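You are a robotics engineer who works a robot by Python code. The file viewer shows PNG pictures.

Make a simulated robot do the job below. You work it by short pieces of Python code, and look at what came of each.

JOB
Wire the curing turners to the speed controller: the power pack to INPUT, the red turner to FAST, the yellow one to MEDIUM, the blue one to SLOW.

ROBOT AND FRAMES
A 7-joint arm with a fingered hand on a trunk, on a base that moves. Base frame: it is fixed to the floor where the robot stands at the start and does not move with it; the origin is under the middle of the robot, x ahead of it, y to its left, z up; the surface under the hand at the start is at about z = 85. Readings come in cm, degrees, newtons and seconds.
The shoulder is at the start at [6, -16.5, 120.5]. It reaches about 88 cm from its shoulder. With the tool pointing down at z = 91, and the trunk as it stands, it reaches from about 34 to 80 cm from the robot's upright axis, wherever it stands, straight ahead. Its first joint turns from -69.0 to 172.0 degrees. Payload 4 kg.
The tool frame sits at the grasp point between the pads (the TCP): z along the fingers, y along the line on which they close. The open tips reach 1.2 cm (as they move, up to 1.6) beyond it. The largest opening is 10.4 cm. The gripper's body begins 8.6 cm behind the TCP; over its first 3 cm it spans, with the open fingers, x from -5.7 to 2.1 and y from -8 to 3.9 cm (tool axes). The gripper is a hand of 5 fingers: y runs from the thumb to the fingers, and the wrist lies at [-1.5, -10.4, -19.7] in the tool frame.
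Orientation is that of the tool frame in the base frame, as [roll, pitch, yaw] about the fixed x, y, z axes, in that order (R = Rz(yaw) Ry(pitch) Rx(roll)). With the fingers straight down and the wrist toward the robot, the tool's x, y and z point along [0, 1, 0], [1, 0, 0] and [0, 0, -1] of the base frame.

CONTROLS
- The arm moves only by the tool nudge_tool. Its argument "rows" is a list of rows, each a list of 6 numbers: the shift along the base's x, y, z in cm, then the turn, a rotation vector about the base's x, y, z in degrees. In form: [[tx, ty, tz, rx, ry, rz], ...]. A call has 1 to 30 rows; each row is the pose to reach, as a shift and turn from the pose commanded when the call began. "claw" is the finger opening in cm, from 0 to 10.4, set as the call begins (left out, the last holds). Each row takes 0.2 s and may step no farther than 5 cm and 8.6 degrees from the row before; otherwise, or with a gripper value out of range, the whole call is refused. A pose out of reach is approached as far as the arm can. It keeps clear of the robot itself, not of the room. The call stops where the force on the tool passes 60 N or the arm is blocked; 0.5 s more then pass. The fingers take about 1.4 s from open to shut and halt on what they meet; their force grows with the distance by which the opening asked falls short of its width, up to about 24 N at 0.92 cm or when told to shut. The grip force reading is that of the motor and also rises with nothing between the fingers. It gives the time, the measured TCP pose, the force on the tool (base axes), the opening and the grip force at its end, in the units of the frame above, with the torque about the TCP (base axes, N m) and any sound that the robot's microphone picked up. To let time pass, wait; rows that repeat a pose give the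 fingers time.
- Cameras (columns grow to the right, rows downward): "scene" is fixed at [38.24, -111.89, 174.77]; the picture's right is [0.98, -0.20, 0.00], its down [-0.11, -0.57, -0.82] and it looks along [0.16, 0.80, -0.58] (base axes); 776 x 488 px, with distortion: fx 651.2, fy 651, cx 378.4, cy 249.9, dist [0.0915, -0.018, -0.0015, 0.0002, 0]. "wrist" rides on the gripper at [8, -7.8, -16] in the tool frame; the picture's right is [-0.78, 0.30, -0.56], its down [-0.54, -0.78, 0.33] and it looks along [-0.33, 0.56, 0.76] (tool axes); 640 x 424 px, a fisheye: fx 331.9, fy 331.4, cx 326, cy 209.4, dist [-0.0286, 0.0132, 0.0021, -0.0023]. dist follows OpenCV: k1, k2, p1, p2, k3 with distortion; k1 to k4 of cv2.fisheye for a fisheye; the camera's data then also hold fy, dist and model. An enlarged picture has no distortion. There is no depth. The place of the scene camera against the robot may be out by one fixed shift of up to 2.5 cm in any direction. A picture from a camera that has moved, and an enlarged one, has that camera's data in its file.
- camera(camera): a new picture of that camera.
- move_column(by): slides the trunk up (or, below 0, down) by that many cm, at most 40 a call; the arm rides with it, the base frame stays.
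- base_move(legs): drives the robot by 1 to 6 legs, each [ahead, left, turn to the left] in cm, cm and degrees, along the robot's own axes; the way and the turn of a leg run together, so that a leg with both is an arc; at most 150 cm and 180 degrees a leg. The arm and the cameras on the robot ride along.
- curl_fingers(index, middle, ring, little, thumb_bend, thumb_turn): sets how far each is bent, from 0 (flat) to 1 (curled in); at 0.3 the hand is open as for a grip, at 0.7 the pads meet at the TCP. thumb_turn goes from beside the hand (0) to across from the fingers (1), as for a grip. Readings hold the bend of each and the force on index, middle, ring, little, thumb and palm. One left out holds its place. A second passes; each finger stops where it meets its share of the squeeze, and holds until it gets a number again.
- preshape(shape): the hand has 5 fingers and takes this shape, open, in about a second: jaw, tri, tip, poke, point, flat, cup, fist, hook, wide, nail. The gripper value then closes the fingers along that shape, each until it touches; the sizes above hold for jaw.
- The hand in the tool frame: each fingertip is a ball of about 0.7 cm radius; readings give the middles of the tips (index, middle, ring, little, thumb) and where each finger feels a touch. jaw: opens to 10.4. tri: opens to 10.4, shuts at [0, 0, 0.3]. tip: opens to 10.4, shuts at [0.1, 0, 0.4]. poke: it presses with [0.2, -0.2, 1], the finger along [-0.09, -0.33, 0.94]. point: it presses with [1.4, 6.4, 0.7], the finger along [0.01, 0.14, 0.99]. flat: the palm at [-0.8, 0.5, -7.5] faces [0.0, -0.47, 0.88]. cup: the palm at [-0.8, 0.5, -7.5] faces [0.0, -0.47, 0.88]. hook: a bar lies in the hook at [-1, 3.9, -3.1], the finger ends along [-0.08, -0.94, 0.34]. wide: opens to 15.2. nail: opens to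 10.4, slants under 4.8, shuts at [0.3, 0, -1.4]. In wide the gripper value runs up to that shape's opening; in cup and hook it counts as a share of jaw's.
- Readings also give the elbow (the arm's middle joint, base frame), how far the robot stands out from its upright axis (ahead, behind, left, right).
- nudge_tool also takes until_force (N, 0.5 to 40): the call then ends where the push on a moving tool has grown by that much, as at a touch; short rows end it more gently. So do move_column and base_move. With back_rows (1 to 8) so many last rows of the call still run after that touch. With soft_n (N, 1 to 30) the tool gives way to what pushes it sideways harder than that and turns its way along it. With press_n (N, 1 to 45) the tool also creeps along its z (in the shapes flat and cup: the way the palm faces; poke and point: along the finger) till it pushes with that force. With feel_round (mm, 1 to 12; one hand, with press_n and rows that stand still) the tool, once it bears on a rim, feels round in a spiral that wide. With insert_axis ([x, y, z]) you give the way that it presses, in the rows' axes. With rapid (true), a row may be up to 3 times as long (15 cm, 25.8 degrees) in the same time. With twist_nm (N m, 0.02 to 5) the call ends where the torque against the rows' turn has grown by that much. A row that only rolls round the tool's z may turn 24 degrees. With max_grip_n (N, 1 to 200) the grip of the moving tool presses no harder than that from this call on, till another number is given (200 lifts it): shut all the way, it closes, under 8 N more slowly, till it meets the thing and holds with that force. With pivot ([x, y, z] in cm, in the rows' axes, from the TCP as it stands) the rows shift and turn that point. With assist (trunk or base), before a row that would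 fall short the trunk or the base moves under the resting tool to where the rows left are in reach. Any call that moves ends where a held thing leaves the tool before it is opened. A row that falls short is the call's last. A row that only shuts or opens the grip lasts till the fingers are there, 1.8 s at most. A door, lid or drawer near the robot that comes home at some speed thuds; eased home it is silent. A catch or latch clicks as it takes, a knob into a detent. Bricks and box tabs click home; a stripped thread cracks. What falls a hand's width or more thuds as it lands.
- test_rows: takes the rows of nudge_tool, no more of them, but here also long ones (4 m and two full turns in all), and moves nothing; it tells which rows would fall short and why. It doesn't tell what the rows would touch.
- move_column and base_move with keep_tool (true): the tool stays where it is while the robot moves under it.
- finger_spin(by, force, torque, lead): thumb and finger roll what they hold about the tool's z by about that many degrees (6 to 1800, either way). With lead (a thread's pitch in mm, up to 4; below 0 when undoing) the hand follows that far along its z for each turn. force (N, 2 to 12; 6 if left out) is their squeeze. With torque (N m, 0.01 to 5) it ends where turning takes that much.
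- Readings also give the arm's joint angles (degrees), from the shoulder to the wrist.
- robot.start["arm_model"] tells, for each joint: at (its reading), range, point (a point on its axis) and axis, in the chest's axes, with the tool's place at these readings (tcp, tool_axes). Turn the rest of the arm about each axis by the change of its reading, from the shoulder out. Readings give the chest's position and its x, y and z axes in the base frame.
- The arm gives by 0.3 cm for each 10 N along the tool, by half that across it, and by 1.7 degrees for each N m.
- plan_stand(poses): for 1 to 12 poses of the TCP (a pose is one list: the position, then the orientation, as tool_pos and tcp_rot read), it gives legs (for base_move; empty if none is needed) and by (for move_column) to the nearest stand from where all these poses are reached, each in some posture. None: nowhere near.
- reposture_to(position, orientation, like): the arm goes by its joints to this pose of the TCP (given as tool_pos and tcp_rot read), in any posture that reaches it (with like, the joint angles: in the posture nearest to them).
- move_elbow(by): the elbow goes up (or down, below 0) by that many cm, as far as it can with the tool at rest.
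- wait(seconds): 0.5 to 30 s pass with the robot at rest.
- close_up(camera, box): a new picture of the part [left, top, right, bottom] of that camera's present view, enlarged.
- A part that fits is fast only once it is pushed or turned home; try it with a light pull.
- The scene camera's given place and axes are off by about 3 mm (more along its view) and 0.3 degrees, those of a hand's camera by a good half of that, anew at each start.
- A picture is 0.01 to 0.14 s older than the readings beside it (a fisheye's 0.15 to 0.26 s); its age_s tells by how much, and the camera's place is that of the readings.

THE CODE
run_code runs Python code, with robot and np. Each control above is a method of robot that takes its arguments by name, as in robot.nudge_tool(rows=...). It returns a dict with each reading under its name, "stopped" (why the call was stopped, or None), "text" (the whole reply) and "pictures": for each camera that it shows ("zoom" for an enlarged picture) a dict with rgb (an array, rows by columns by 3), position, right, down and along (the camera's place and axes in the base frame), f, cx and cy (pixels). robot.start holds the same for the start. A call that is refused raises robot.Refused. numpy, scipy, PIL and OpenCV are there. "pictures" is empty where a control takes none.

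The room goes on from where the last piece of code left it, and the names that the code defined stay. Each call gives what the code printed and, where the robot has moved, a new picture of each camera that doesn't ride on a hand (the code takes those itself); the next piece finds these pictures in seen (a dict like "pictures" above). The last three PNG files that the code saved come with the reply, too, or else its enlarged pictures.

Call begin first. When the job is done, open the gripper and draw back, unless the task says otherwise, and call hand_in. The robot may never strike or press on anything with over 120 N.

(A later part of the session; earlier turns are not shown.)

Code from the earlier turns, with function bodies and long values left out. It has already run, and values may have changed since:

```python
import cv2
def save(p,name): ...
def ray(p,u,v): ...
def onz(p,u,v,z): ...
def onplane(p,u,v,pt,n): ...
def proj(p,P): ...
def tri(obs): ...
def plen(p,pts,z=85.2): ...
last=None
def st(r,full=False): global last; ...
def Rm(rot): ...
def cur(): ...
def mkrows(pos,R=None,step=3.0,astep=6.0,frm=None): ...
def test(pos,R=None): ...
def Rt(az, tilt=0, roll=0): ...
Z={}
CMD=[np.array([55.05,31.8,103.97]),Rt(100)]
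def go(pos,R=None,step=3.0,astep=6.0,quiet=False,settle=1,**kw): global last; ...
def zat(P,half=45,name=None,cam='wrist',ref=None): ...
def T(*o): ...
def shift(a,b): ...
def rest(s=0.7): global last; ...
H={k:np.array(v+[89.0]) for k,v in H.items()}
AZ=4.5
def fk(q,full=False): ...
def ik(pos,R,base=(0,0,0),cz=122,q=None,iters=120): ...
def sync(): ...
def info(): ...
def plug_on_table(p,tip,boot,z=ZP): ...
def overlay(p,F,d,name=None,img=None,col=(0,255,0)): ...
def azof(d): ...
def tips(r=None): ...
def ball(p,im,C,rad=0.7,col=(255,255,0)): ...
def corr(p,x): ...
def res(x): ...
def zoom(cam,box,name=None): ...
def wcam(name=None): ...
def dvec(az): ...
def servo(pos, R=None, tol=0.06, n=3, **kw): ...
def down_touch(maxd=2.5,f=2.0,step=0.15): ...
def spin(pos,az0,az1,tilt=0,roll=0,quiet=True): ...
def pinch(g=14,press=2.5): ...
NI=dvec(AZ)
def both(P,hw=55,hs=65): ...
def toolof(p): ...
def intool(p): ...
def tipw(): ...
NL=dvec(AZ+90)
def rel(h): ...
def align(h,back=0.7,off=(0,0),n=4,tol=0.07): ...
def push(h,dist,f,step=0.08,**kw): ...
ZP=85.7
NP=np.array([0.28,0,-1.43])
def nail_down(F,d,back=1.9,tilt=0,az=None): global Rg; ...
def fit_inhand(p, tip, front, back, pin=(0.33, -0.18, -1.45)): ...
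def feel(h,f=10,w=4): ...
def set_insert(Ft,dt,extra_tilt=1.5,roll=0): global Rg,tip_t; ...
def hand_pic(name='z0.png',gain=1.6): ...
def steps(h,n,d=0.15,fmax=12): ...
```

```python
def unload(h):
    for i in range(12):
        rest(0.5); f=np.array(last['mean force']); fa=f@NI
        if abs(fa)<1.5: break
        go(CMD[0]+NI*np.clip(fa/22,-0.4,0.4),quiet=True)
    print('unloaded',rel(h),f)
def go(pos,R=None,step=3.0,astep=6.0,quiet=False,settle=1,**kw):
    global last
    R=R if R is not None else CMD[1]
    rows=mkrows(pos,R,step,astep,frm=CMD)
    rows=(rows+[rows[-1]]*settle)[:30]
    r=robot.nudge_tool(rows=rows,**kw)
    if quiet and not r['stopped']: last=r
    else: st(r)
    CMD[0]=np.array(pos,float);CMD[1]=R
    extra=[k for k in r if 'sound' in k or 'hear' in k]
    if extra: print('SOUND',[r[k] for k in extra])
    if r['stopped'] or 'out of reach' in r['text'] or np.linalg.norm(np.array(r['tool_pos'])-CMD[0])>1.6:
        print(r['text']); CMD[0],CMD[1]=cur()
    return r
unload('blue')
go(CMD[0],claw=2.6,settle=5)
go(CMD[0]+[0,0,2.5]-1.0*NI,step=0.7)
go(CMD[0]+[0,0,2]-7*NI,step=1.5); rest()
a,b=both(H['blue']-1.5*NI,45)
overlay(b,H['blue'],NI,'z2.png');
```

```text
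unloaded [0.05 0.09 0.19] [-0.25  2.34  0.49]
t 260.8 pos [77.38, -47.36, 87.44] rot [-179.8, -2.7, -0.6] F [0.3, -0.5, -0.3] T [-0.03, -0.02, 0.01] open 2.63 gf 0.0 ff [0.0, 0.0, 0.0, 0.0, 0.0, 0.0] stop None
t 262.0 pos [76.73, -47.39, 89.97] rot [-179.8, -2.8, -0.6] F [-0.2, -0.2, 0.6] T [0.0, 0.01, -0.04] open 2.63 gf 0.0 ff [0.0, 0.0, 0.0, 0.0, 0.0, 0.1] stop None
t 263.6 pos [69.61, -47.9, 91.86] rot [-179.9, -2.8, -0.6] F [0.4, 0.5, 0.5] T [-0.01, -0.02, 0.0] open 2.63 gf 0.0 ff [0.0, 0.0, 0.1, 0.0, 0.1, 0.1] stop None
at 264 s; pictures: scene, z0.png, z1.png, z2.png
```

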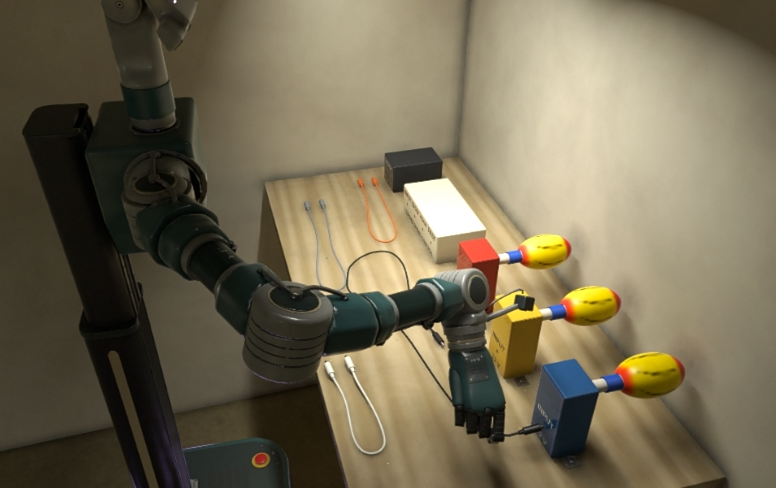

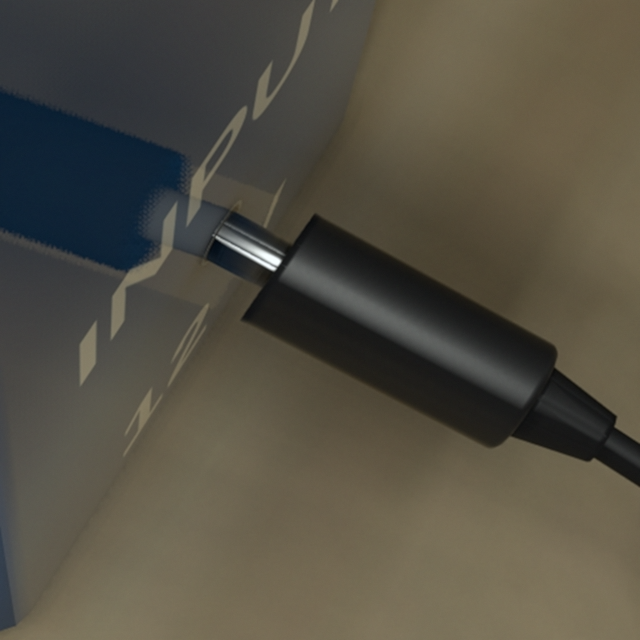

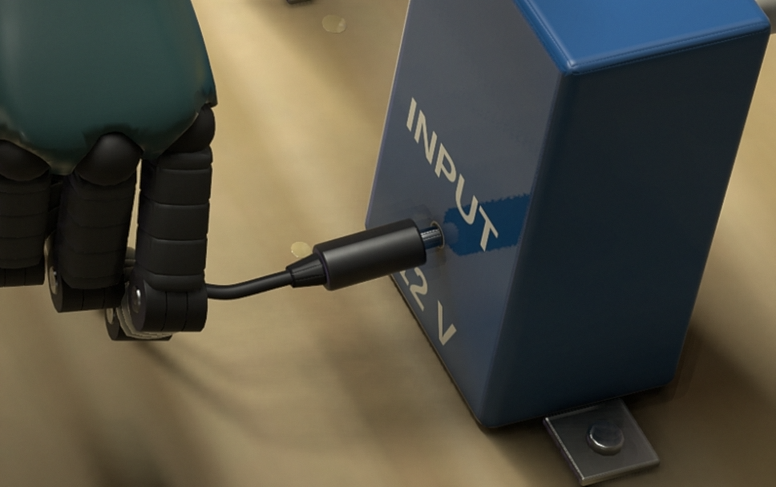

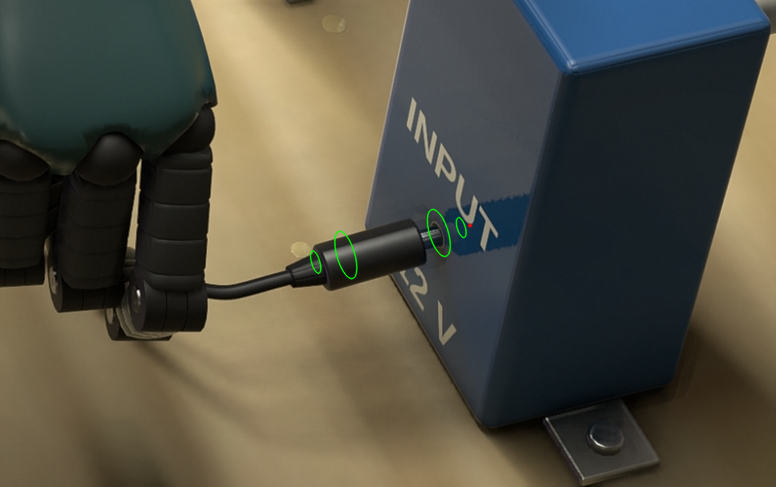

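```python
Z['i1'],Z['i1s']=a,b
Fc,e=T(('i1',281,267),('i1s',418,240));Rr,e2=T(('i1',525,395),('i1s',323,267));Hh,e3=T(('i1',221,237),('i1s',437,234))
print(Fc,e,Rr,e2,Hh,e3,'gap',(Hh-Fc)@NI,'dir',(Fc-Rr)/np.linalg.norm(Fc-Rr))
d=(Fc-Rr)/np.linalg.norm(Fc-Rr)
Rg=Rt(AZ,4); NP2=np.array([0.33,-0.12,-1.45])
Pp=Fc-2.05*d
tip_t=NP2+Rg.inv().apply(3.0*d)
go(Pp+[-2,0,3.5]-Rg.apply(NP2),Rg,step=1.5,quiet=True)
servo(Pp-Rg.apply(NP2),Rg,step=0.8,n=2)
r=st(robot.nudge_tool(rows=[[0]*6]*8,claw=0,max_grip_n=8,soft_n=1.5)); 
r=st(robot.nudge_tool(rows=[[0]*6]*5,claw=0,max_grip_n=24,soft_n=1.5)); rest(0.5); print(last['mean force'],last['fingertips'],last.get('touch'),rel('blue'))
CMD[0],CMD[1]=cur()
```

```text
[ 79.58 -47.1   89.  ] [0.009, 0.009] [ 76.87 -47.2   88.64] [0.028, 0.028] [ 80.16 -47.05  89.07] [0.012, 0.012] gap 0.5839268358357712 dir [0.99 0.04 0.13]
t 270.2 pos [77.41, -47.24, 87.14] rot [-180.0, -4.1, 4.6] F [0.7, 0.4, 0.1] T [0.0, 0.0, -0.02] open 2.63 gf 0.2 ff [0.0, 0.0, 0.1, 0.0, 0.0, 0.0] stop None
t 272.9 pos [77.4, -47.25, 87.14] rot [-180.0, -4.1, 4.6] F [-1.5, -0.8, 0.5] T [-0.01, 0.02, -0.02] open 0.73 gf 8.2 ff [7.7, 0.0, 0.1, 0.1, 7.3, 0.0] stop None
t 274.1 pos [77.39, -47.29, 87.13] rot [180.0, -4.1, 4.7] F [0.1, -2.6, -0.3] T [0.05, -0.05, -0.08] open 0.55 gf 23.8 ff [21.7, 0.0, 0.0, 0.0, 20.8, 0.1] stop None
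[-0.98, -1.47, -0.02] [[0.43, 0.92, -1.33], [-0.86, -0.35, -5.87], [-2.56, -0.34, -6.5], [-3.68, -0.49, -7.13], [0.33, -1.28, -1.57]] [[0.35, 0.54, -1.42], None, None, None, [0.36, -0.7, -1.61]] [ 0.28 -0.17  0.1 ]
at 275 s; pictures: scene
```

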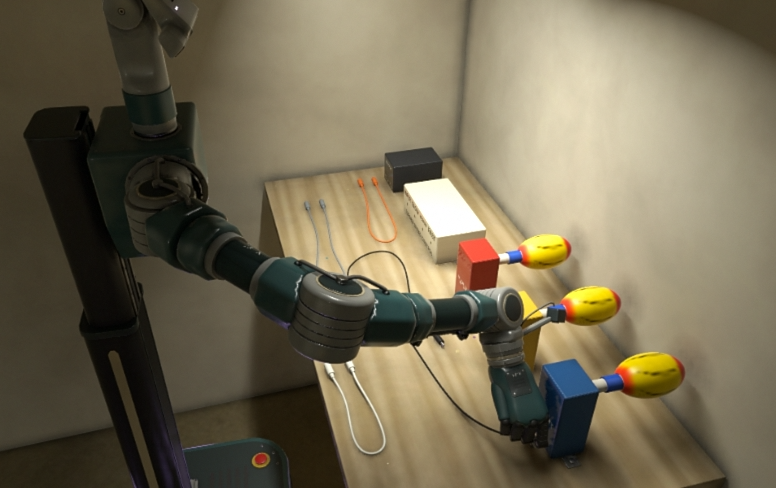

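```python
go(CMD[0]+[0,-0.1,0.3],step=0.1,quiet=True); rest(0.5); print(rel('blue'),last['mean force'],last['ft_torque'])
def press(h,f,n=10,wig=0.0,**kw):
    rows=[]
    for i in range(n):
        th=2*np.pi*i/6; w=wig if i<n-2 else 0
        rows.append(list(map(float,w*(np.cos(th)*NL+np.sin(th)*np.array([0,0,1.]))))+[0,0,0])
    r=st(robot.nudge_tool(rows=rows,press_n=f,insert_axis=[float(x) for x in NI],**kw))
    print('rel',rel(h),r['fingertips'][0],r['fingertips'][4],[l for l in r['text'].split('\n') if 'sound' in l or 'click' in l or 'went' in l])
    CMD[0],CMD[1]=cur(); return r
r=press('blue',12,10)
r=press('blue',20,14,0.12); print(r['text'])
```

```text
[ 0.23 -0.18  0.31] [-1.53, -1.37, -2.26] [-0.01, -0.01, -0.07]
t 278.7 pos [77.69, -47.42, 87.16] rot [-180.0, -3.9, 4.6] F [-9.2, -2.0, -2.0] T [0.04, -0.14, -0.04] open 0.5 gf 24.1 ff [21.7, 0.1, 0.1, 0.0, 20.9, 0.0] stop None
rel [ 0.58 -0.33  0.12] [0.29, 0.87, -1.28] [0.17, -1.06, -1.71] []
t 281.9 pos [78.5, -47.37, 87.3] rot [179.9, -3.9, 4.3] F [-19.7, 0.0, -0.6] T [0.03, -0.3, -0.12] open 0.52 gf 24.0 ff [20.4, 0.0, 0.1, 0.0, 22.9, 0.0] stop None
rel [ 1.39 -0.36  0.26] [0.29, 0.87, -1.28] [-0.19, -1.1, -1.67] []
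time: 281.9
tool_pos: [78.5, -47.37, 87.3]
tcp_rot: [179.9, -3.9, 4.3]
force: [-19.7, 0.0, -0.6]
ft_torque: [0.03, -0.3, -0.12]
opening: 0.52
gripper_force: 24.0
shape: nail
bend: [0.75, 1.0, 1.0, 1.0, 0.5, 1.0]
finger forces: [20.4, 0.0, 0.1, 0.0, 22.9, 0.0]
fingertips: [[0.29, 0.87, -1.28], [-0.86, -0.35, -5.87], [-2.56, -0.34, -6.5], [-3.68, -0.49, -7.13], [-0.19, -1.1, -1.67]]
touch: [[0.3, 0.62, -1.39], -, -, -, [-0.16, -0.65, -1.67]]
joint angles: [87.4, 49.9, -111.4, 73.9, -121.7, 79.9, -59.0]
elbow: [47.25, -46.66, 118.77]
joints allow a turn about the tool's z of: [60.0, -80.0]
trunk travel left (down, up): [-70.4, 20.6]
robot x, y, heading: [17.62, -4.78, -0.2]
stands out: [63.0, 24.0, 24.0, 48.9]
chest position: [17.73, -5.45, 120.91]
chest axes: [[1.0, -0.0039, 0.0007], [0.0039, 1.0, 0.0034], [-0.0007, -0.0034, 1.0]]
heard: snap
at 282 s; pictures: scene
```

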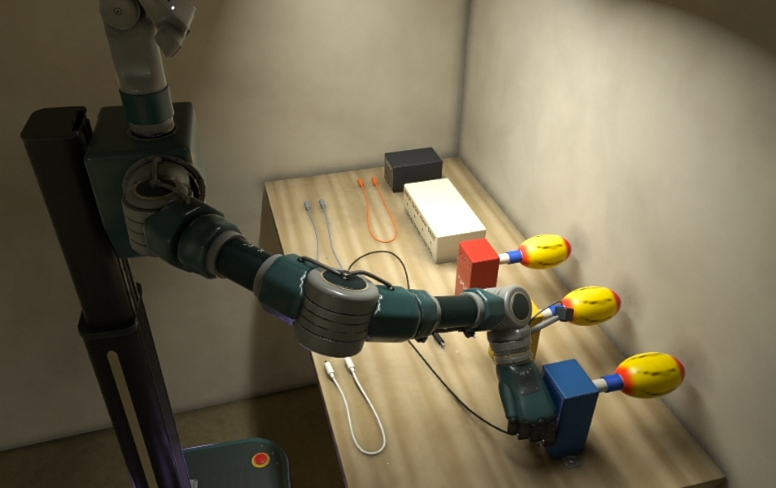

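```python
def release(h,opening=2.6):
    unload(h)
    go(CMD[0],claw=opening,settle=5,quiet=True)
    go(CMD[0]+[0,0,2.6]-0.8*NI,step=0.7,quiet=True)
    go(CMD[0]+[0,0,2.5]-7*NI,step=1.5); rest()
release('blue')
a,b=both(H['blue']-1.5*NI,45)
```

```text
unloaded [ 1.22 -0.14  0.18] [-1.36 -1.19 -3.51]
t 291.2 pos [70.52, -47.81, 92.5] rot [179.9, -4.0, 4.7] F [-0.1, 0.1, -0.1] T [0.03, 0.05, 0.0] open 2.66 gf 0.1 ff [0.1, 0.0, 0.1, 0.0, 0.0, 0.0] stop None
at 292 s; pictures: scene, z0.png, z1.png
```

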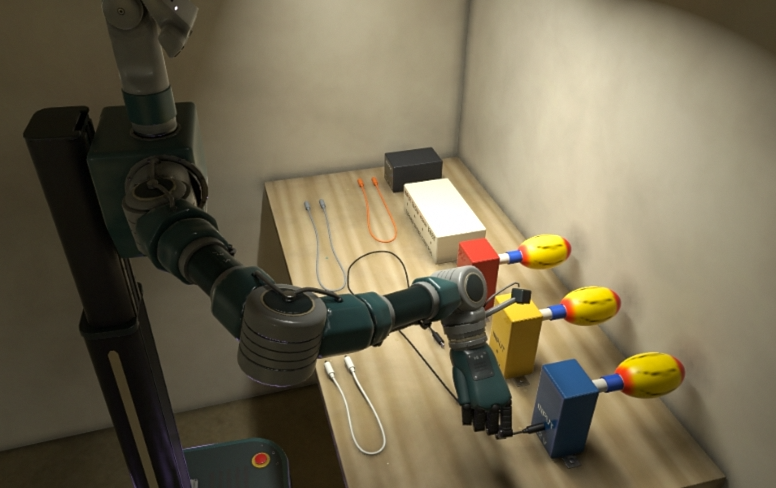

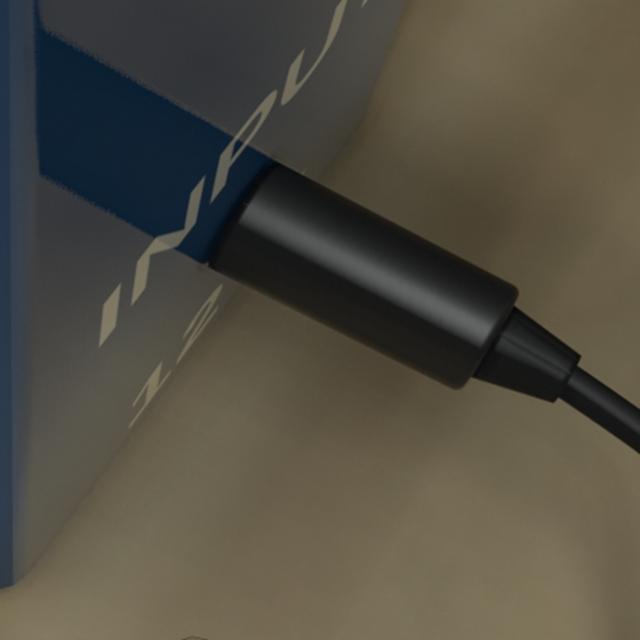

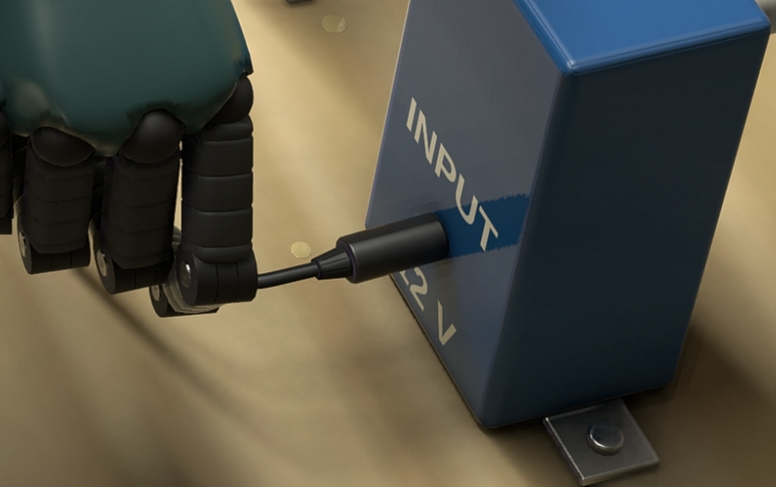

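```python
go([64,-35,102],Rt(30),quiet=True)
go([63,-20,100],Rt(100)); rest(); info()
w=wcam('w0.png')
Z['k']=zat([70,-20.5,85.7],50,'z0.png',ref=w)
def topview(p,name='top.png',x=(38,86),y=(-58,56),z=85.2,s=7):
    ys=np.arange(y[1],y[0],-1/s);xs=np.arange(x[1],x[0],-1/s)
    X,Y=np.meshgrid(xs,ys,indexing='ij')
    P=np.stack([X.ravel(),Y.ravel(),np.full(X.size,z)],1)
    uv=proj(p,P).astype(np.float32)
    bad=((P-p['position'])@np.array(p['along']))<=0.5; uv[bad]=-1
    im=cv2.remap(p['rgb'],uv[:,0].reshape(X.shape),uv[:,1].reshape(X.shape),cv2.INTER_CUBIC)
    for gx in range(40,x[1],10):
        r_=int((x[1]-gx)*s);cv2.line(im,(0,r_),(8,r_),(0,255,0),1);cv2.putText(im,str(gx),(10,r_+4),0,0.4,(0,255,0),1)
        for gy in range(-50,y[1],10): cv2.circle(im,(int((y[1]-gy)*s),r_),1,(0,255,0),-1)
    for gy in range(-50,y[1],10):
        c=int((y[1]-gy)*s);cv2.putText(im,str(gy),(c-8,12),0,0.4,(0,255,0),1)
    if name: save(im,name)
    return im
topview(w);
```

```text
t 297.5 pos [63.95, -19.62, 100.17] rot [-179.9, -0.1, 100.3] F [-1.1, -0.7, -0.5] T [-0.02, 0.01, 0.0] open 2.66 gf 0.1 ff [0.0, 0.0, 0.0, 0.1, 0.0, 0.1] stop None
{'joint angles': [103.0, 64.2, -107.4, 133.4, -124.0, 64.8, -112.0], 'elbow': [39.89, -51.53, 124.54], 'robot x, y, heading': [17.62, -4.78, -0.2], 'chest position': [18.21, -5.46, 121.28]}
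at 298 s; pictures: scene, w0.png, z0.png, top.png
```

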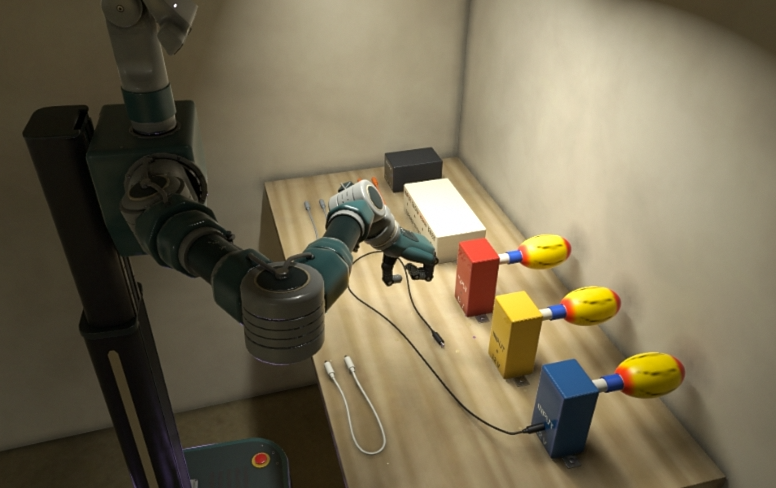

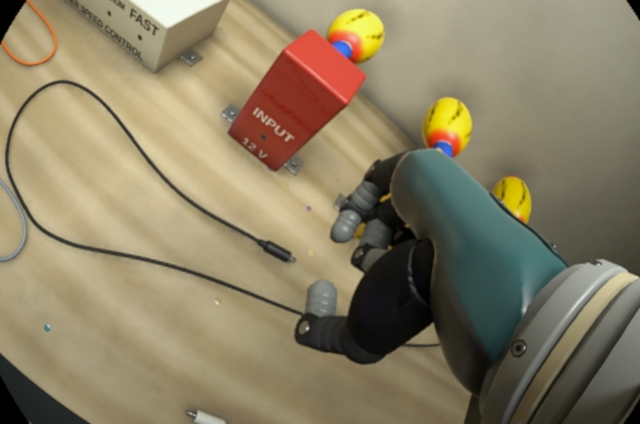

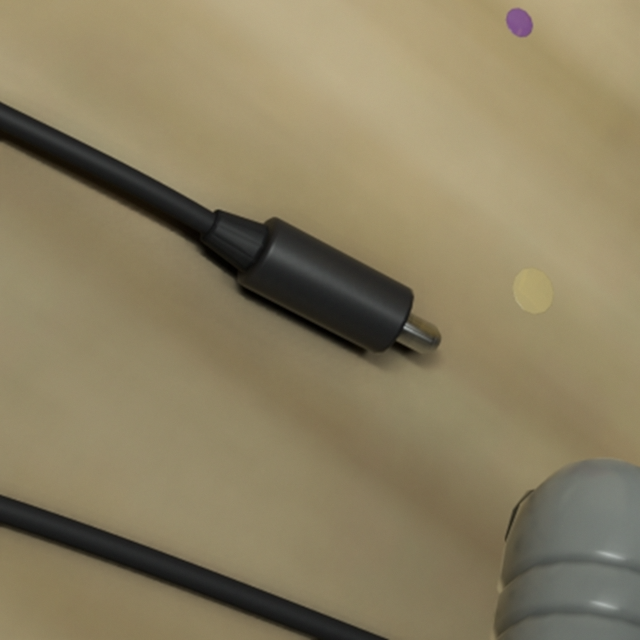

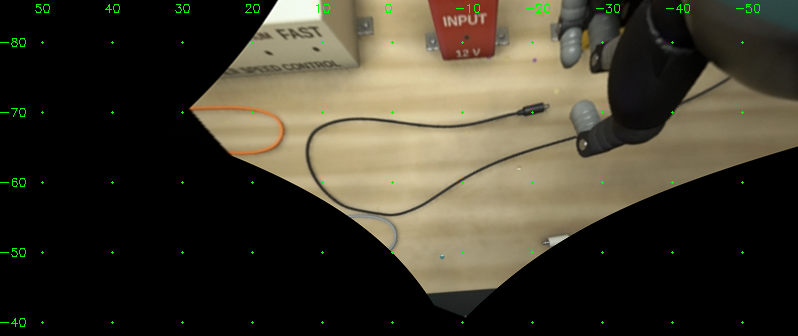

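```python
F,d=plug_on_table(Z['k'],(440,341),(209,227),ZP)
def pick(F,d,back=1.9,rev=False,tilt=0,g=22,hover=4.5):
    global Rg
    Rg=Rt(azof(-d if rev else d),tilt)
    Pp=F-back*d
    servo(Pp+[0,0,1.2]-Rg.apply(NP),Rg,n=2,step=1.5)
    r=down_touch(2.0,2,0.12); rest(0.5)
    print('front in tool',Rm(last['tcp_rot']).inv().apply(F-last['tool_pos']))
    if last['tool_pos'][2]>84.65: print('HIGH TOUCH'); hand_pic('z0.png'); return False
    z=zat(np.array(last['tool_pos'])+Rg.apply([0.5,0,-1.2]),55); overlay(z,F,d,'z0.png')
    pinch(g=10,press=3)
    go(CMD[0]+[0,0,0.9],step=0.3,quiet=True)
    robot.nudge_tool(rows=[[0]*6]*4,claw=0,max_grip_n=15)
    robot.nudge_tool(rows=[[0]*6]*4,claw=0,max_grip_n=g)
    go(CMD[0]+[0,0,2.5],step=0.6,quiet=True); rest(); st(last); print(last['fingertips'][0],last['fingertips'][4],last.get('touch'))
    return last['opening']>0.4
Rg=Rt(azof(-d))
go(F-1.4*d+[0,0,6]-Rg.apply(NP),Rg,claw=2.3,quiet=True)
ok=pick(F,d,1.4,rev=True,g=16)
hand_pic('z1.png')
test([65,0,88],Rt(133))
```

```text
front [ 70.53 -21.48  85.7 ] az -75.4 len 4.66
t 303.7 pos [70.32, -20.51, 85.47] rot [-179.7, -0.3, 105.1] F [0.1, 0.2, 0.4] T [-0.03, 0.01, 0.01] open 2.33 gf 0.0 ff [0.0, 0.0, 0.0, 0.1, 0.0, 0.0] stop None
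t 306.5 pos [70.33, -20.49, 84.42] rot [-179.7, -0.3, 105.1] F [1.1, -0.8, 1.5] T [-0.02, 0.02, -0.01] open 2.32 gf 0.2 ff [1.2, 0.0, 0.1, 0.0, 0.0, 0.0] stop stopped in row 12: the force on the tool changed by as much as was asked; the commanded pose now lies on the row's line, as far along as the tool got
stopped in row 12: the force on the tool changed by as much as was asked; the commanded pose now lies on the row's line, as far along as the tool got
front in tool [-1.    0.02 -1.32]
t 308.2 pos [70.19, -20.49, 84.28] rot [-179.8, -0.3, 105.2] F [0.2, -0.1, 2.7] T [0.02, -0.02, 0.0] open 2.37 gf 0.0 ff [2.6, 0.0, 0.0, 0.0, 0.1, 0.1] stop None
t 310.2 pos [70.18, -20.49, 84.28] rot [-179.8, -0.3, 105.1] F [0.3, -0.3, 3.0] T [0.01, -0.02, 0.0] open 0.78 gf 9.8 ff [11.4, 0.0, 0.0, 0.0, 8.2, 0.0] stop None
[[0.4, 1.0, -1.34], [-0.93, -0.42, -5.56], [-2.52, -0.69, -6.28], [-3.58, -0.71, -6.94], [0.17, -1.29, -1.53]] [[0.36, 0.76, -1.22], None, None, None, [0.2, -0.71, -1.53]]
t 315.9 pos [70.22, -20.61, 87.49] rot [-179.7, -0.3, 105.1] F [0.4, -0.3, -0.6] T [-0.01, 0.01, 0.01] open 0.66 gf 15.4 ff [14.0, 0.0, 0.0, 0.1, 14.2, 0.0] stop None
[0.36, 0.82, -1.38] [0.14, -1.21, -1.45] [[0.32, 0.5, -1.34], None, None, None, [0.24, -0.69, -1.51]]
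every row is in reach
fingertips at the last pose, as now bent (base frame): [[65.4, 1.0, 89.5], [65.4, -0.7, 94.0], [66.4, -2.0, 94.6], [67.1, -3.0, 95.1], [64.0, -0.6, 89.6]]
at 316 s; pictures: scene, z0.png, z1.png
```

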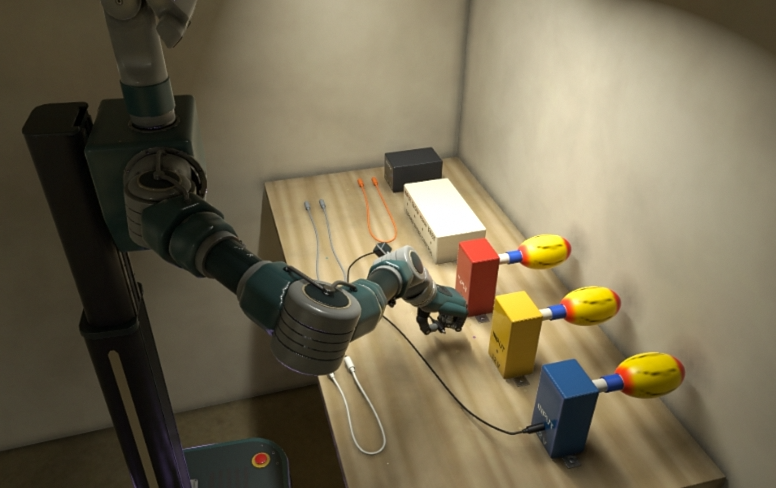

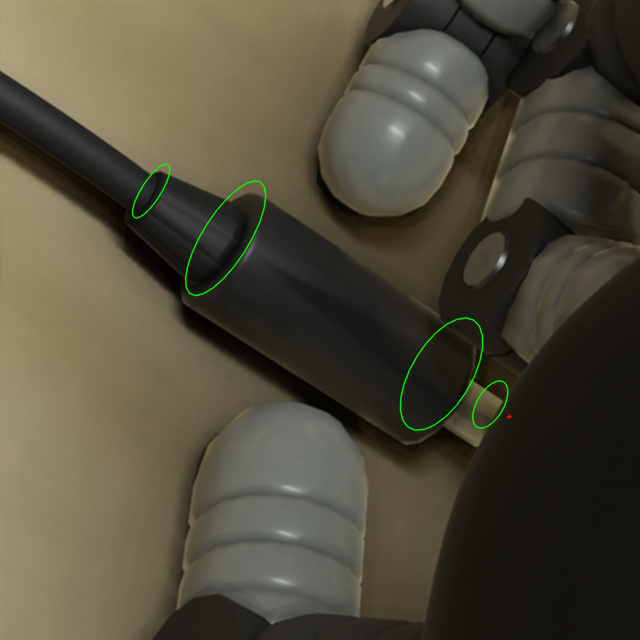

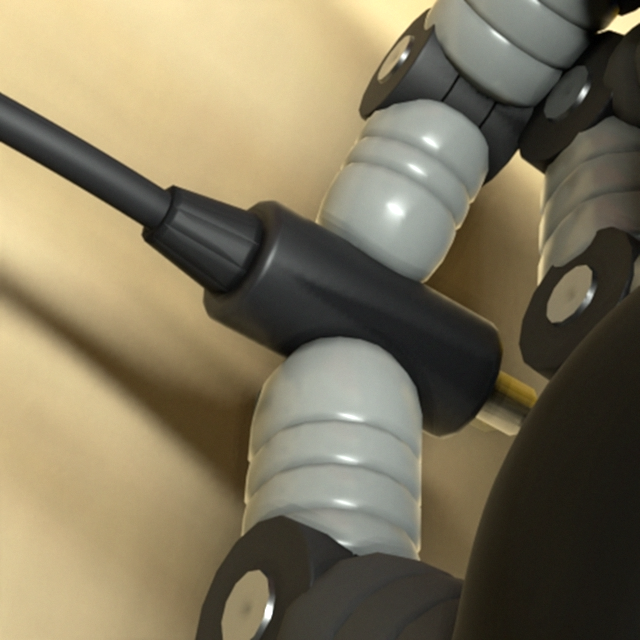

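```python
def put():
    go([CMD[0][0],CMD[0][1],85.2],step=1,quiet=True)
    down_touch(1.4,1.5,0.1)
    go(CMD[0]+[0,0,0.05],claw=2.3,settle=5,quiet=True)
    go(CMD[0]+[0,0,3],step=0.8,quiet=True)
go([68.5,-12,89.5],Rt(115),step=1.2,quiet=True)
go([66,1,88.5],Rt(135),step=1.2); info(); rest()
w=wcam('w0.png'); topview(w)
hand_pic('z1.png');
```

```text
t 320.8 pos [65.85, 1.05, 88.29] rot [-180.0, -0.4, 134.9] F [-0.6, 0.3, 0.0] T [-0.02, 0.02, 0.02] open 0.66 gf 16.3 ff [13.7, 0.0, 0.1, 0.1, 14.1, 0.0] stop None
{'joint angles': [82.4, 30.1, -107.8, 110.2, -135.2, 46.1, -125.0], 'elbow': [53.72, -36.87, 118.2], 'robot x, y, heading': [17.62, -4.78, -0.2], 'chest position': [18.11, -5.3, 122.99]}
at 321 s; pictures: scene, w0.png, top.png, z1.png
```

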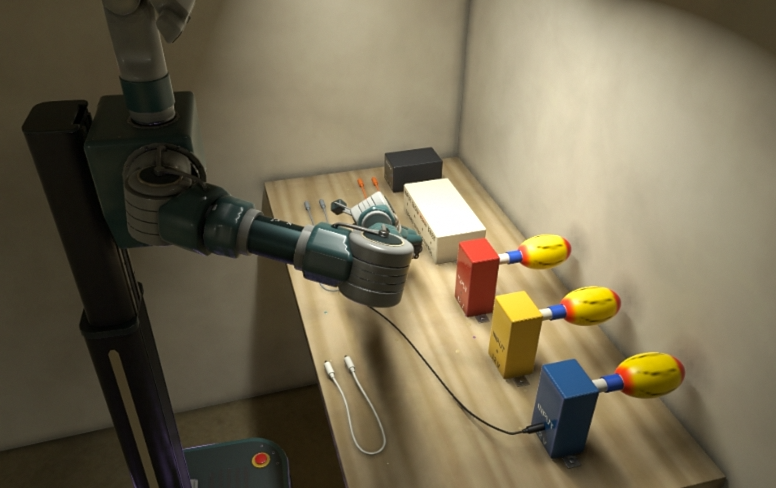

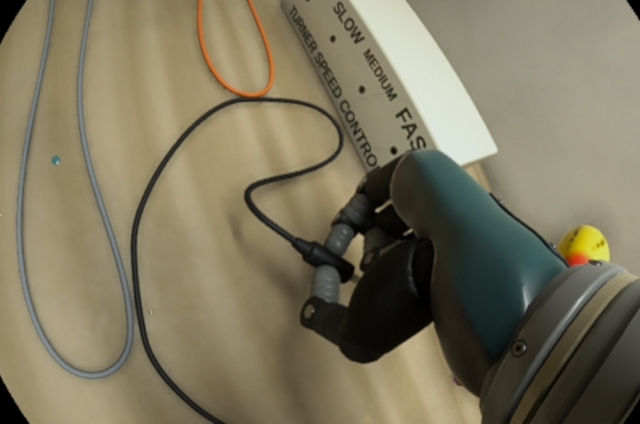

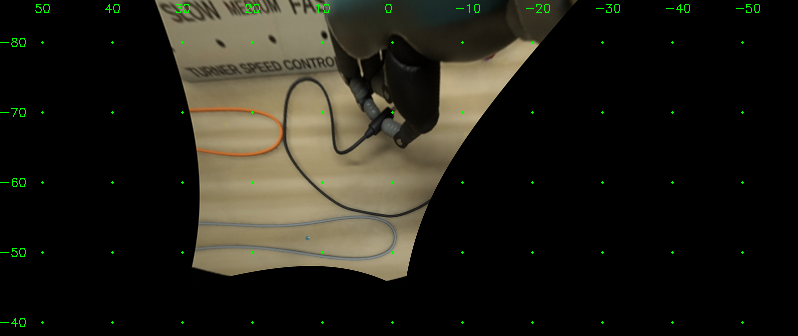

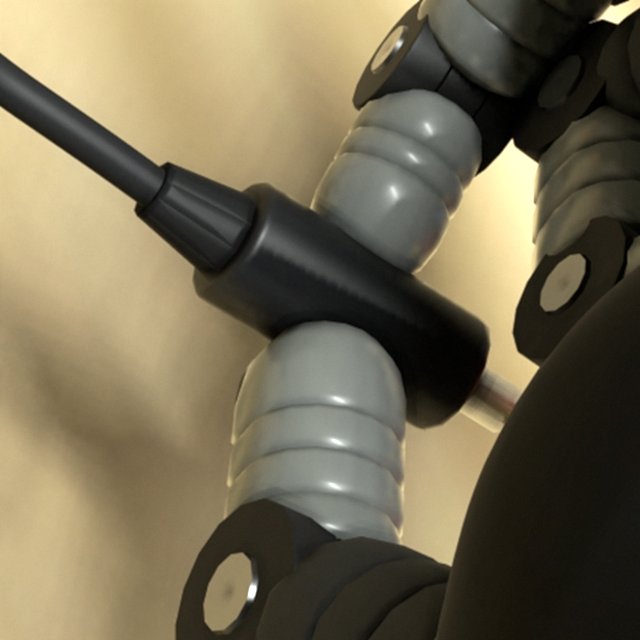

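```python
go([64.5,0,87],Rt(135),step=1,quiet=True)
put()
go(CMD[0]+[0,0,4],quiet=True); rest()
w=wcam('w0.png'); Z['k']=zat([64.5,0,85.7],55,'z0.png',ref=w)
```

```text
t 325.8 pos [64.53, -0.01, 84.45] rot [179.8, 0.0, 135.3] F [-0.5, -0.9, 0.5] T [0.01, -0.01, 0.01] open 0.72 gf 16.0 ff [14.9, 0.0, 0.0, 0.0, 14.9, 0.0] stop stopped in row 10: the force on the tool changed by as much as was asked; the commanded pose now lies on the row's line, as far along as the tool got
stopped in row 10: the force on the tool changed by as much as was asked; the commanded pose now lies on the row's line, as far along as the tool got
at 331 s; pictures: scene, w0.png, z0.png
```

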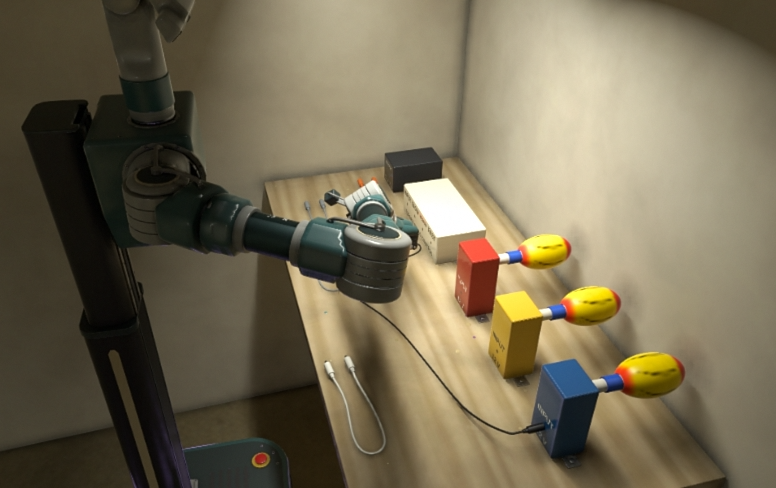

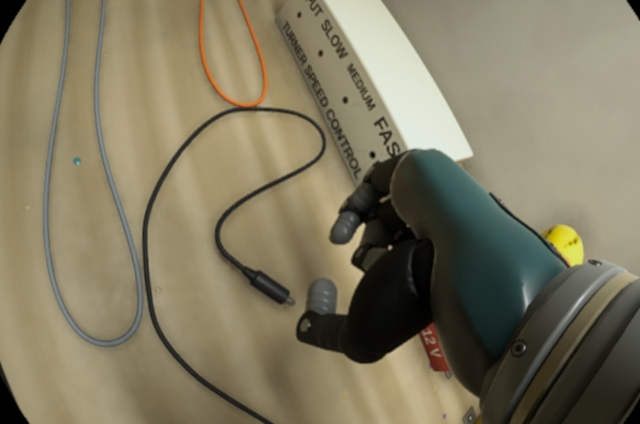

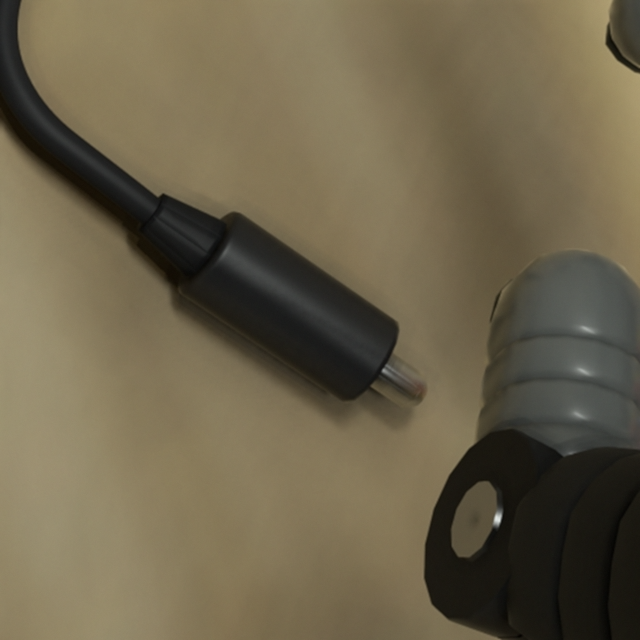

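```python
F,d=plug_on_table(Z['k'],(423,392),(148,218),ZP)
go([62,3,100],Rt(90),quiet=True)
st(robot.base_move(legs=[[1,19,0]],keep_tool=True)); sync(); info()
go([62,8,96],Rt(80),quiet=True); rest()
z=zat([75.3,17,89],75)
im=z['rgb'].copy()
for k in ['INPUT','SLOW','MEDIUM','FAST']:
    u,v=proj(z,H[k])[0]; cv2.drawMarker(im,(int(round(u)),int(round(v))),(0,255,0),cv2.MARKER_CROSS,9,1)
save(im,'z1.png'); Z['c5']=z
P=F-1.9*d
go([62,3,100],quiet=True)
ok=spin([P[0],P[1],98],80,azof(d)); info()
go([P[0],P[1],88.7]); rest(); info()
Z['k']=zat(P,50); overlay(Z['k'],F,d,'z0.png');
```

```text
front [64.69 -0.97 85.7 ] az -48.6 len 4.58
t 337.2 pos [62.13, 2.77, 100.15] rot [-179.5, 0.1, 89.7] F [1.5, 0.6, 0.3] T [-0.01, 0.02, 0.02] open 2.36 gf 0.0 ff [0.1, 0.0, 0.1, 0.0, 0.1, 0.0] stop None
{'joint angles': [90.7, 55.6, -97.8, 138.5, -131.9, 82.1, -92.6], 'elbow': [45.93, -29.63, 122.77], 'robot x, y, heading': [18.83, 13.86, -0.4], 'chest position': [19.25, 13.43, 122.97]}
{'joint angles': [103.6, 27.7, -117.8, 96.7, -66.1, 102.5, 21.0], 'elbow': [55.36, -17.11, 129.22], 'robot x, y, heading': [18.83, 13.86, -0.4], 'chest position': [19.34, 13.59, 123.18]}
t 347.2 pos [63.48, 0.31, 88.71] rot [179.7, 0.1, -48.3] F [-0.3, 0.3, 0.3] T [0.02, 0.02, 0.03] open 2.36 gf 0.0 ff [0.0, 0.0, 0.0, 0.0, 0.0, 0.0] stop None
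{'joint angles': [93.7, 25.3, -121.1, 91.9, -73.5, 95.2, 20.0], 'elbow': [56.06, -15.76, 124.12], 'robot x, y, heading': [18.83, 13.86, -0.4], 'chest position': [19.33, 13.62, 123.18]}
at 348 s; pictures: scene, z1.png, z0.png
```

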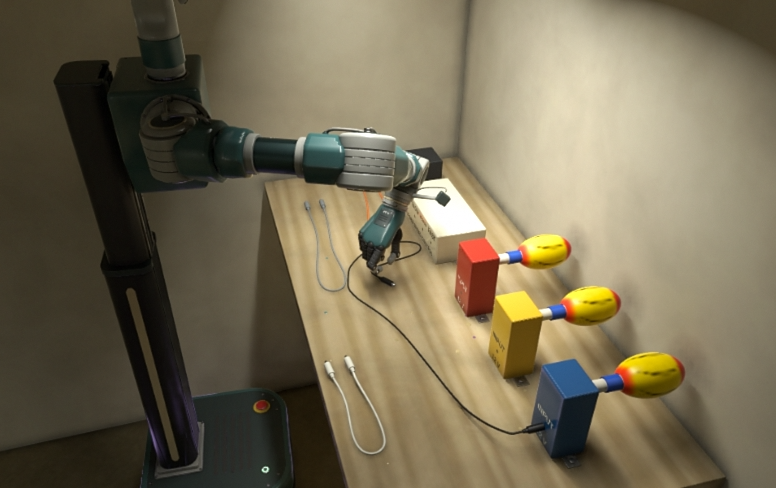

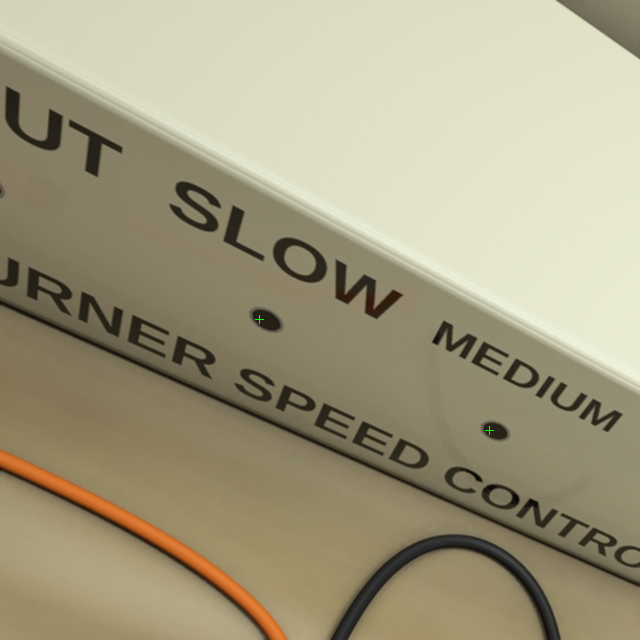

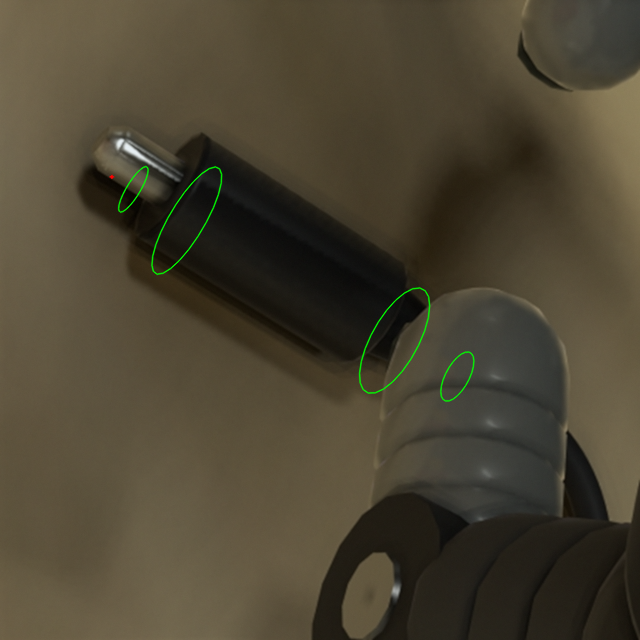

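```python
Fq=onz(Z['k'],171,190,ZP);Tq=onz(Z['k'],98,144,ZP);Rq=onz(Z['k'],375,317,ZP)
d=(Tq-Rq)/np.linalg.norm(Tq-Rq);F=Fq;print(F,azof(d),np.linalg.norm(Tq-Rq))
ok=pick(F,d,1.95)
for k in H: H[k][2]=89.0
if ok:
    tip_t=np.array([3.1,-0.2,-1.38]); Rg=Rt(AZ,2)
    go(CMD[0]+[0,0,3],quiet=True)
    go([60,10,91],Rt(-15),step=1.2,quiet=True)
    go(H['SLOW']-10*NI-Rg.apply(tip_t),Rg,step=1.2); info(); rest()
    wcam('w0.png')
    Z['sock']=zat(H['SLOW'],40,'z1.png')
```

```text
[64.73 -1.33 85.7 ] -50.4081672836496 3.7209918790010006
t 351.7 pos [63.49, 0.44, 85.41] rot [179.9, 0.2, -50.5] F [-0.3, 0.0, 0.3] T [0.02, -0.03, 0.04] open 2.36 gf 0.0 ff [0.0, 0.0, 0.0, 0.1, 0.0, 0.0] stop None
t 354.8 pos [63.44, 0.57, 84.45] rot [179.8, 0.1, -50.5] F [0.2, -0.5, 0.3] T [-0.05, 0.03, -0.01] open 2.28 gf 0.0 ff [0.9, 0.0, 0.0, 0.1, 0.1, 0.1] stop stopped in row 13: the force on the tool changed by as much as was asked; the commanded pose now lies on the row's line, as far along as the tool got
stopped in row 13: the force on the tool changed by as much as was asked; the commanded pose now lies on the row's line, as far along as the tool got
front in tool [ 2.27  0.19 -1.26]
t 356.4 pos [63.44, 0.53, 84.4] rot [179.8, 0.1, -50.5] F [-1.9, -0.8, 4.4] T [-0.02, -0.02, 0.0] open 2.28 gf 0.2 ff [2.7, 0.1, 0.0, 0.0, 0.6, 0.0] stop None
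t 358.2 pos [63.53, 0.41, 84.34] rot [179.8, 0.1, -50.5] F [-0.4, 0.0, 3.0] T [-0.02, 0.01, -0.01] open 0.81 gf 10.1 ff [9.9, 0.0, 0.0, 0.0, 7.7, 0.0] stop None
[[0.43, 1.03, -1.41], [-0.78, -0.24, -5.54], [-2.47, -0.75, -6.18], [-3.58, -0.76, -6.79], [0.18, -1.35, -1.52]] [[0.4, 0.62, -1.2], None, None, None, [0.29, -0.63, -1.39]]
t 363.7 pos [63.39, 0.41, 87.59] rot [179.9, 0.2, -50.5] F [-0.9, -0.5, -1.4] T [0.01, 0.01, 0.01] open 0.62 gf 22.1 ff [20.1, 0.0, 0.0, 0.1, 19.3, 0.1] stop None
[0.41, 0.88, -1.39] [0.13, -1.23, -1.59] [[0.3, 0.54, -1.24], None, None, None, [0.35, -0.75, -1.42]]
t 369.5 pos [61.93, 18.8, 87.35] rot [-180.0, -1.9, 4.6] F [0.2, -0.1, 0.3] T [0.02, 0.02, 0.03] open 0.63 gf 22.2 ff [20.8, 0.1, 0.1, 0.0, 19.9, 0.0] stop None
{'joint angles': [91.7, -3.1, -118.4, 92.3, -91.0, 98.5, 1.0], 'elbow': [58.77, 0.75, 122.22], 'robot x, y, heading': [18.83, 13.86, -0.4], 'chest position': [19.28, 13.81, 122.3]}
at 370 s; pictures: scene, z0.png, w0.png, z1.png
```

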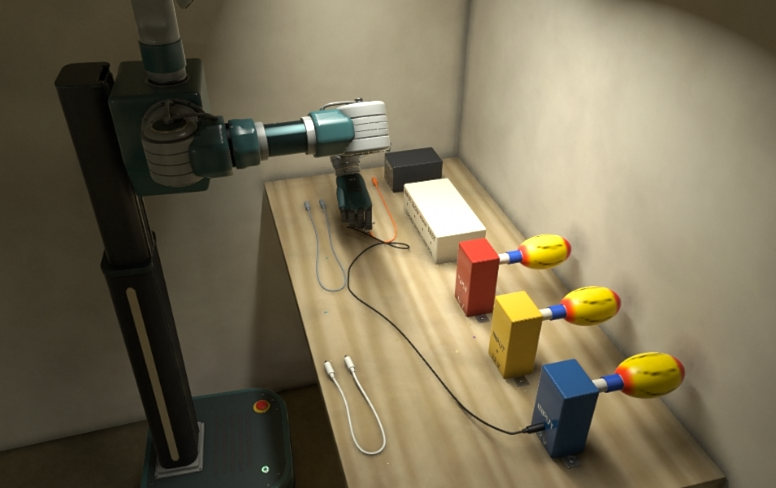

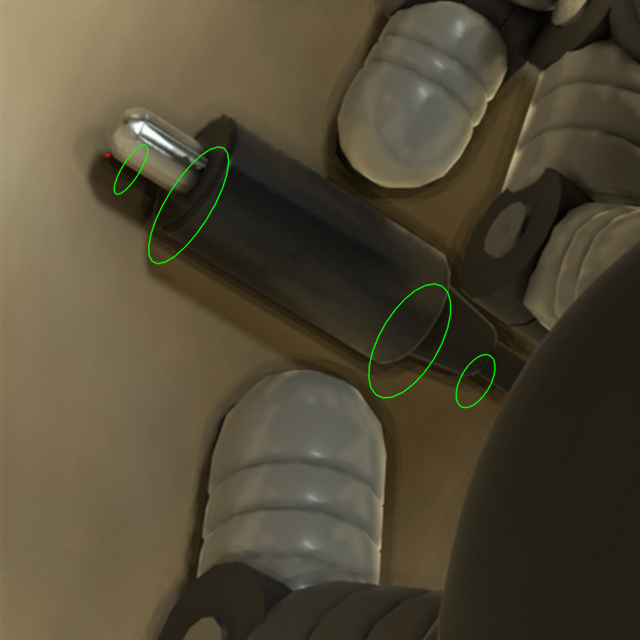

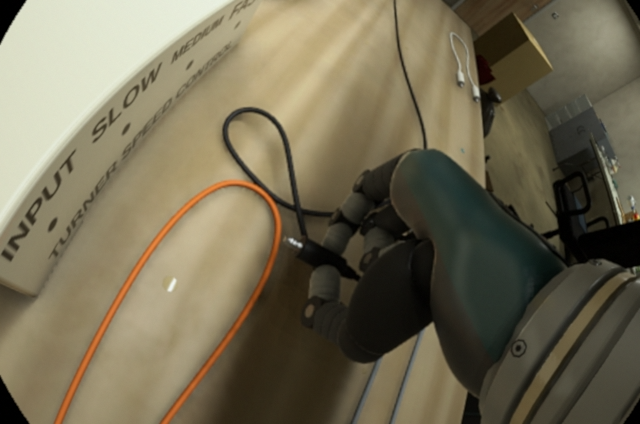

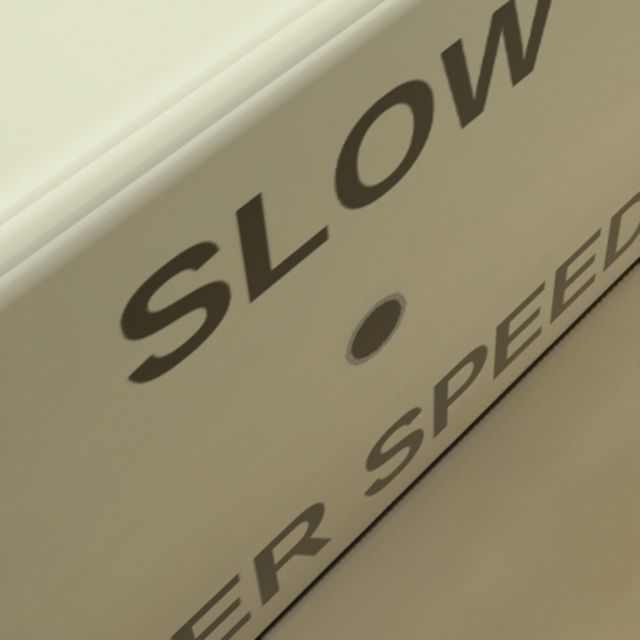

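```python
def upd(h,p,uv):
    X=onz(p,*uv,89.0); e=X-H[h]; print(h,X,'shift axial,lateral',round(e@NI,2),round(e@NL,2)); H[h]=X
upd('SLOW',Z['sock'],(376,329))
print(onz(Z['c5'],266,320,89.0))
align('SLOW',2.5,n=1); info()
Z['h']=hand_pic()
```

```text
SLOW [75.18 19.6  89.  ] shift axial,lateral 0.06 -0.21
[75.16 19.67 89.  ]
aligned [-2.54  0.02 -0.05] [180.0, -2.0, 4.6]
{'joint angles': [93.5, -2.4, -113.1, 79.3, -92.9, 103.4, -13.8], 'elbow': [58.88, 0.79, 118.99], 'robot x, y, heading': [18.83, 13.86, -0.4], 'chest position': [19.35, 13.8, 117.87]}
at 374 s; pictures: scene, z0.png
```

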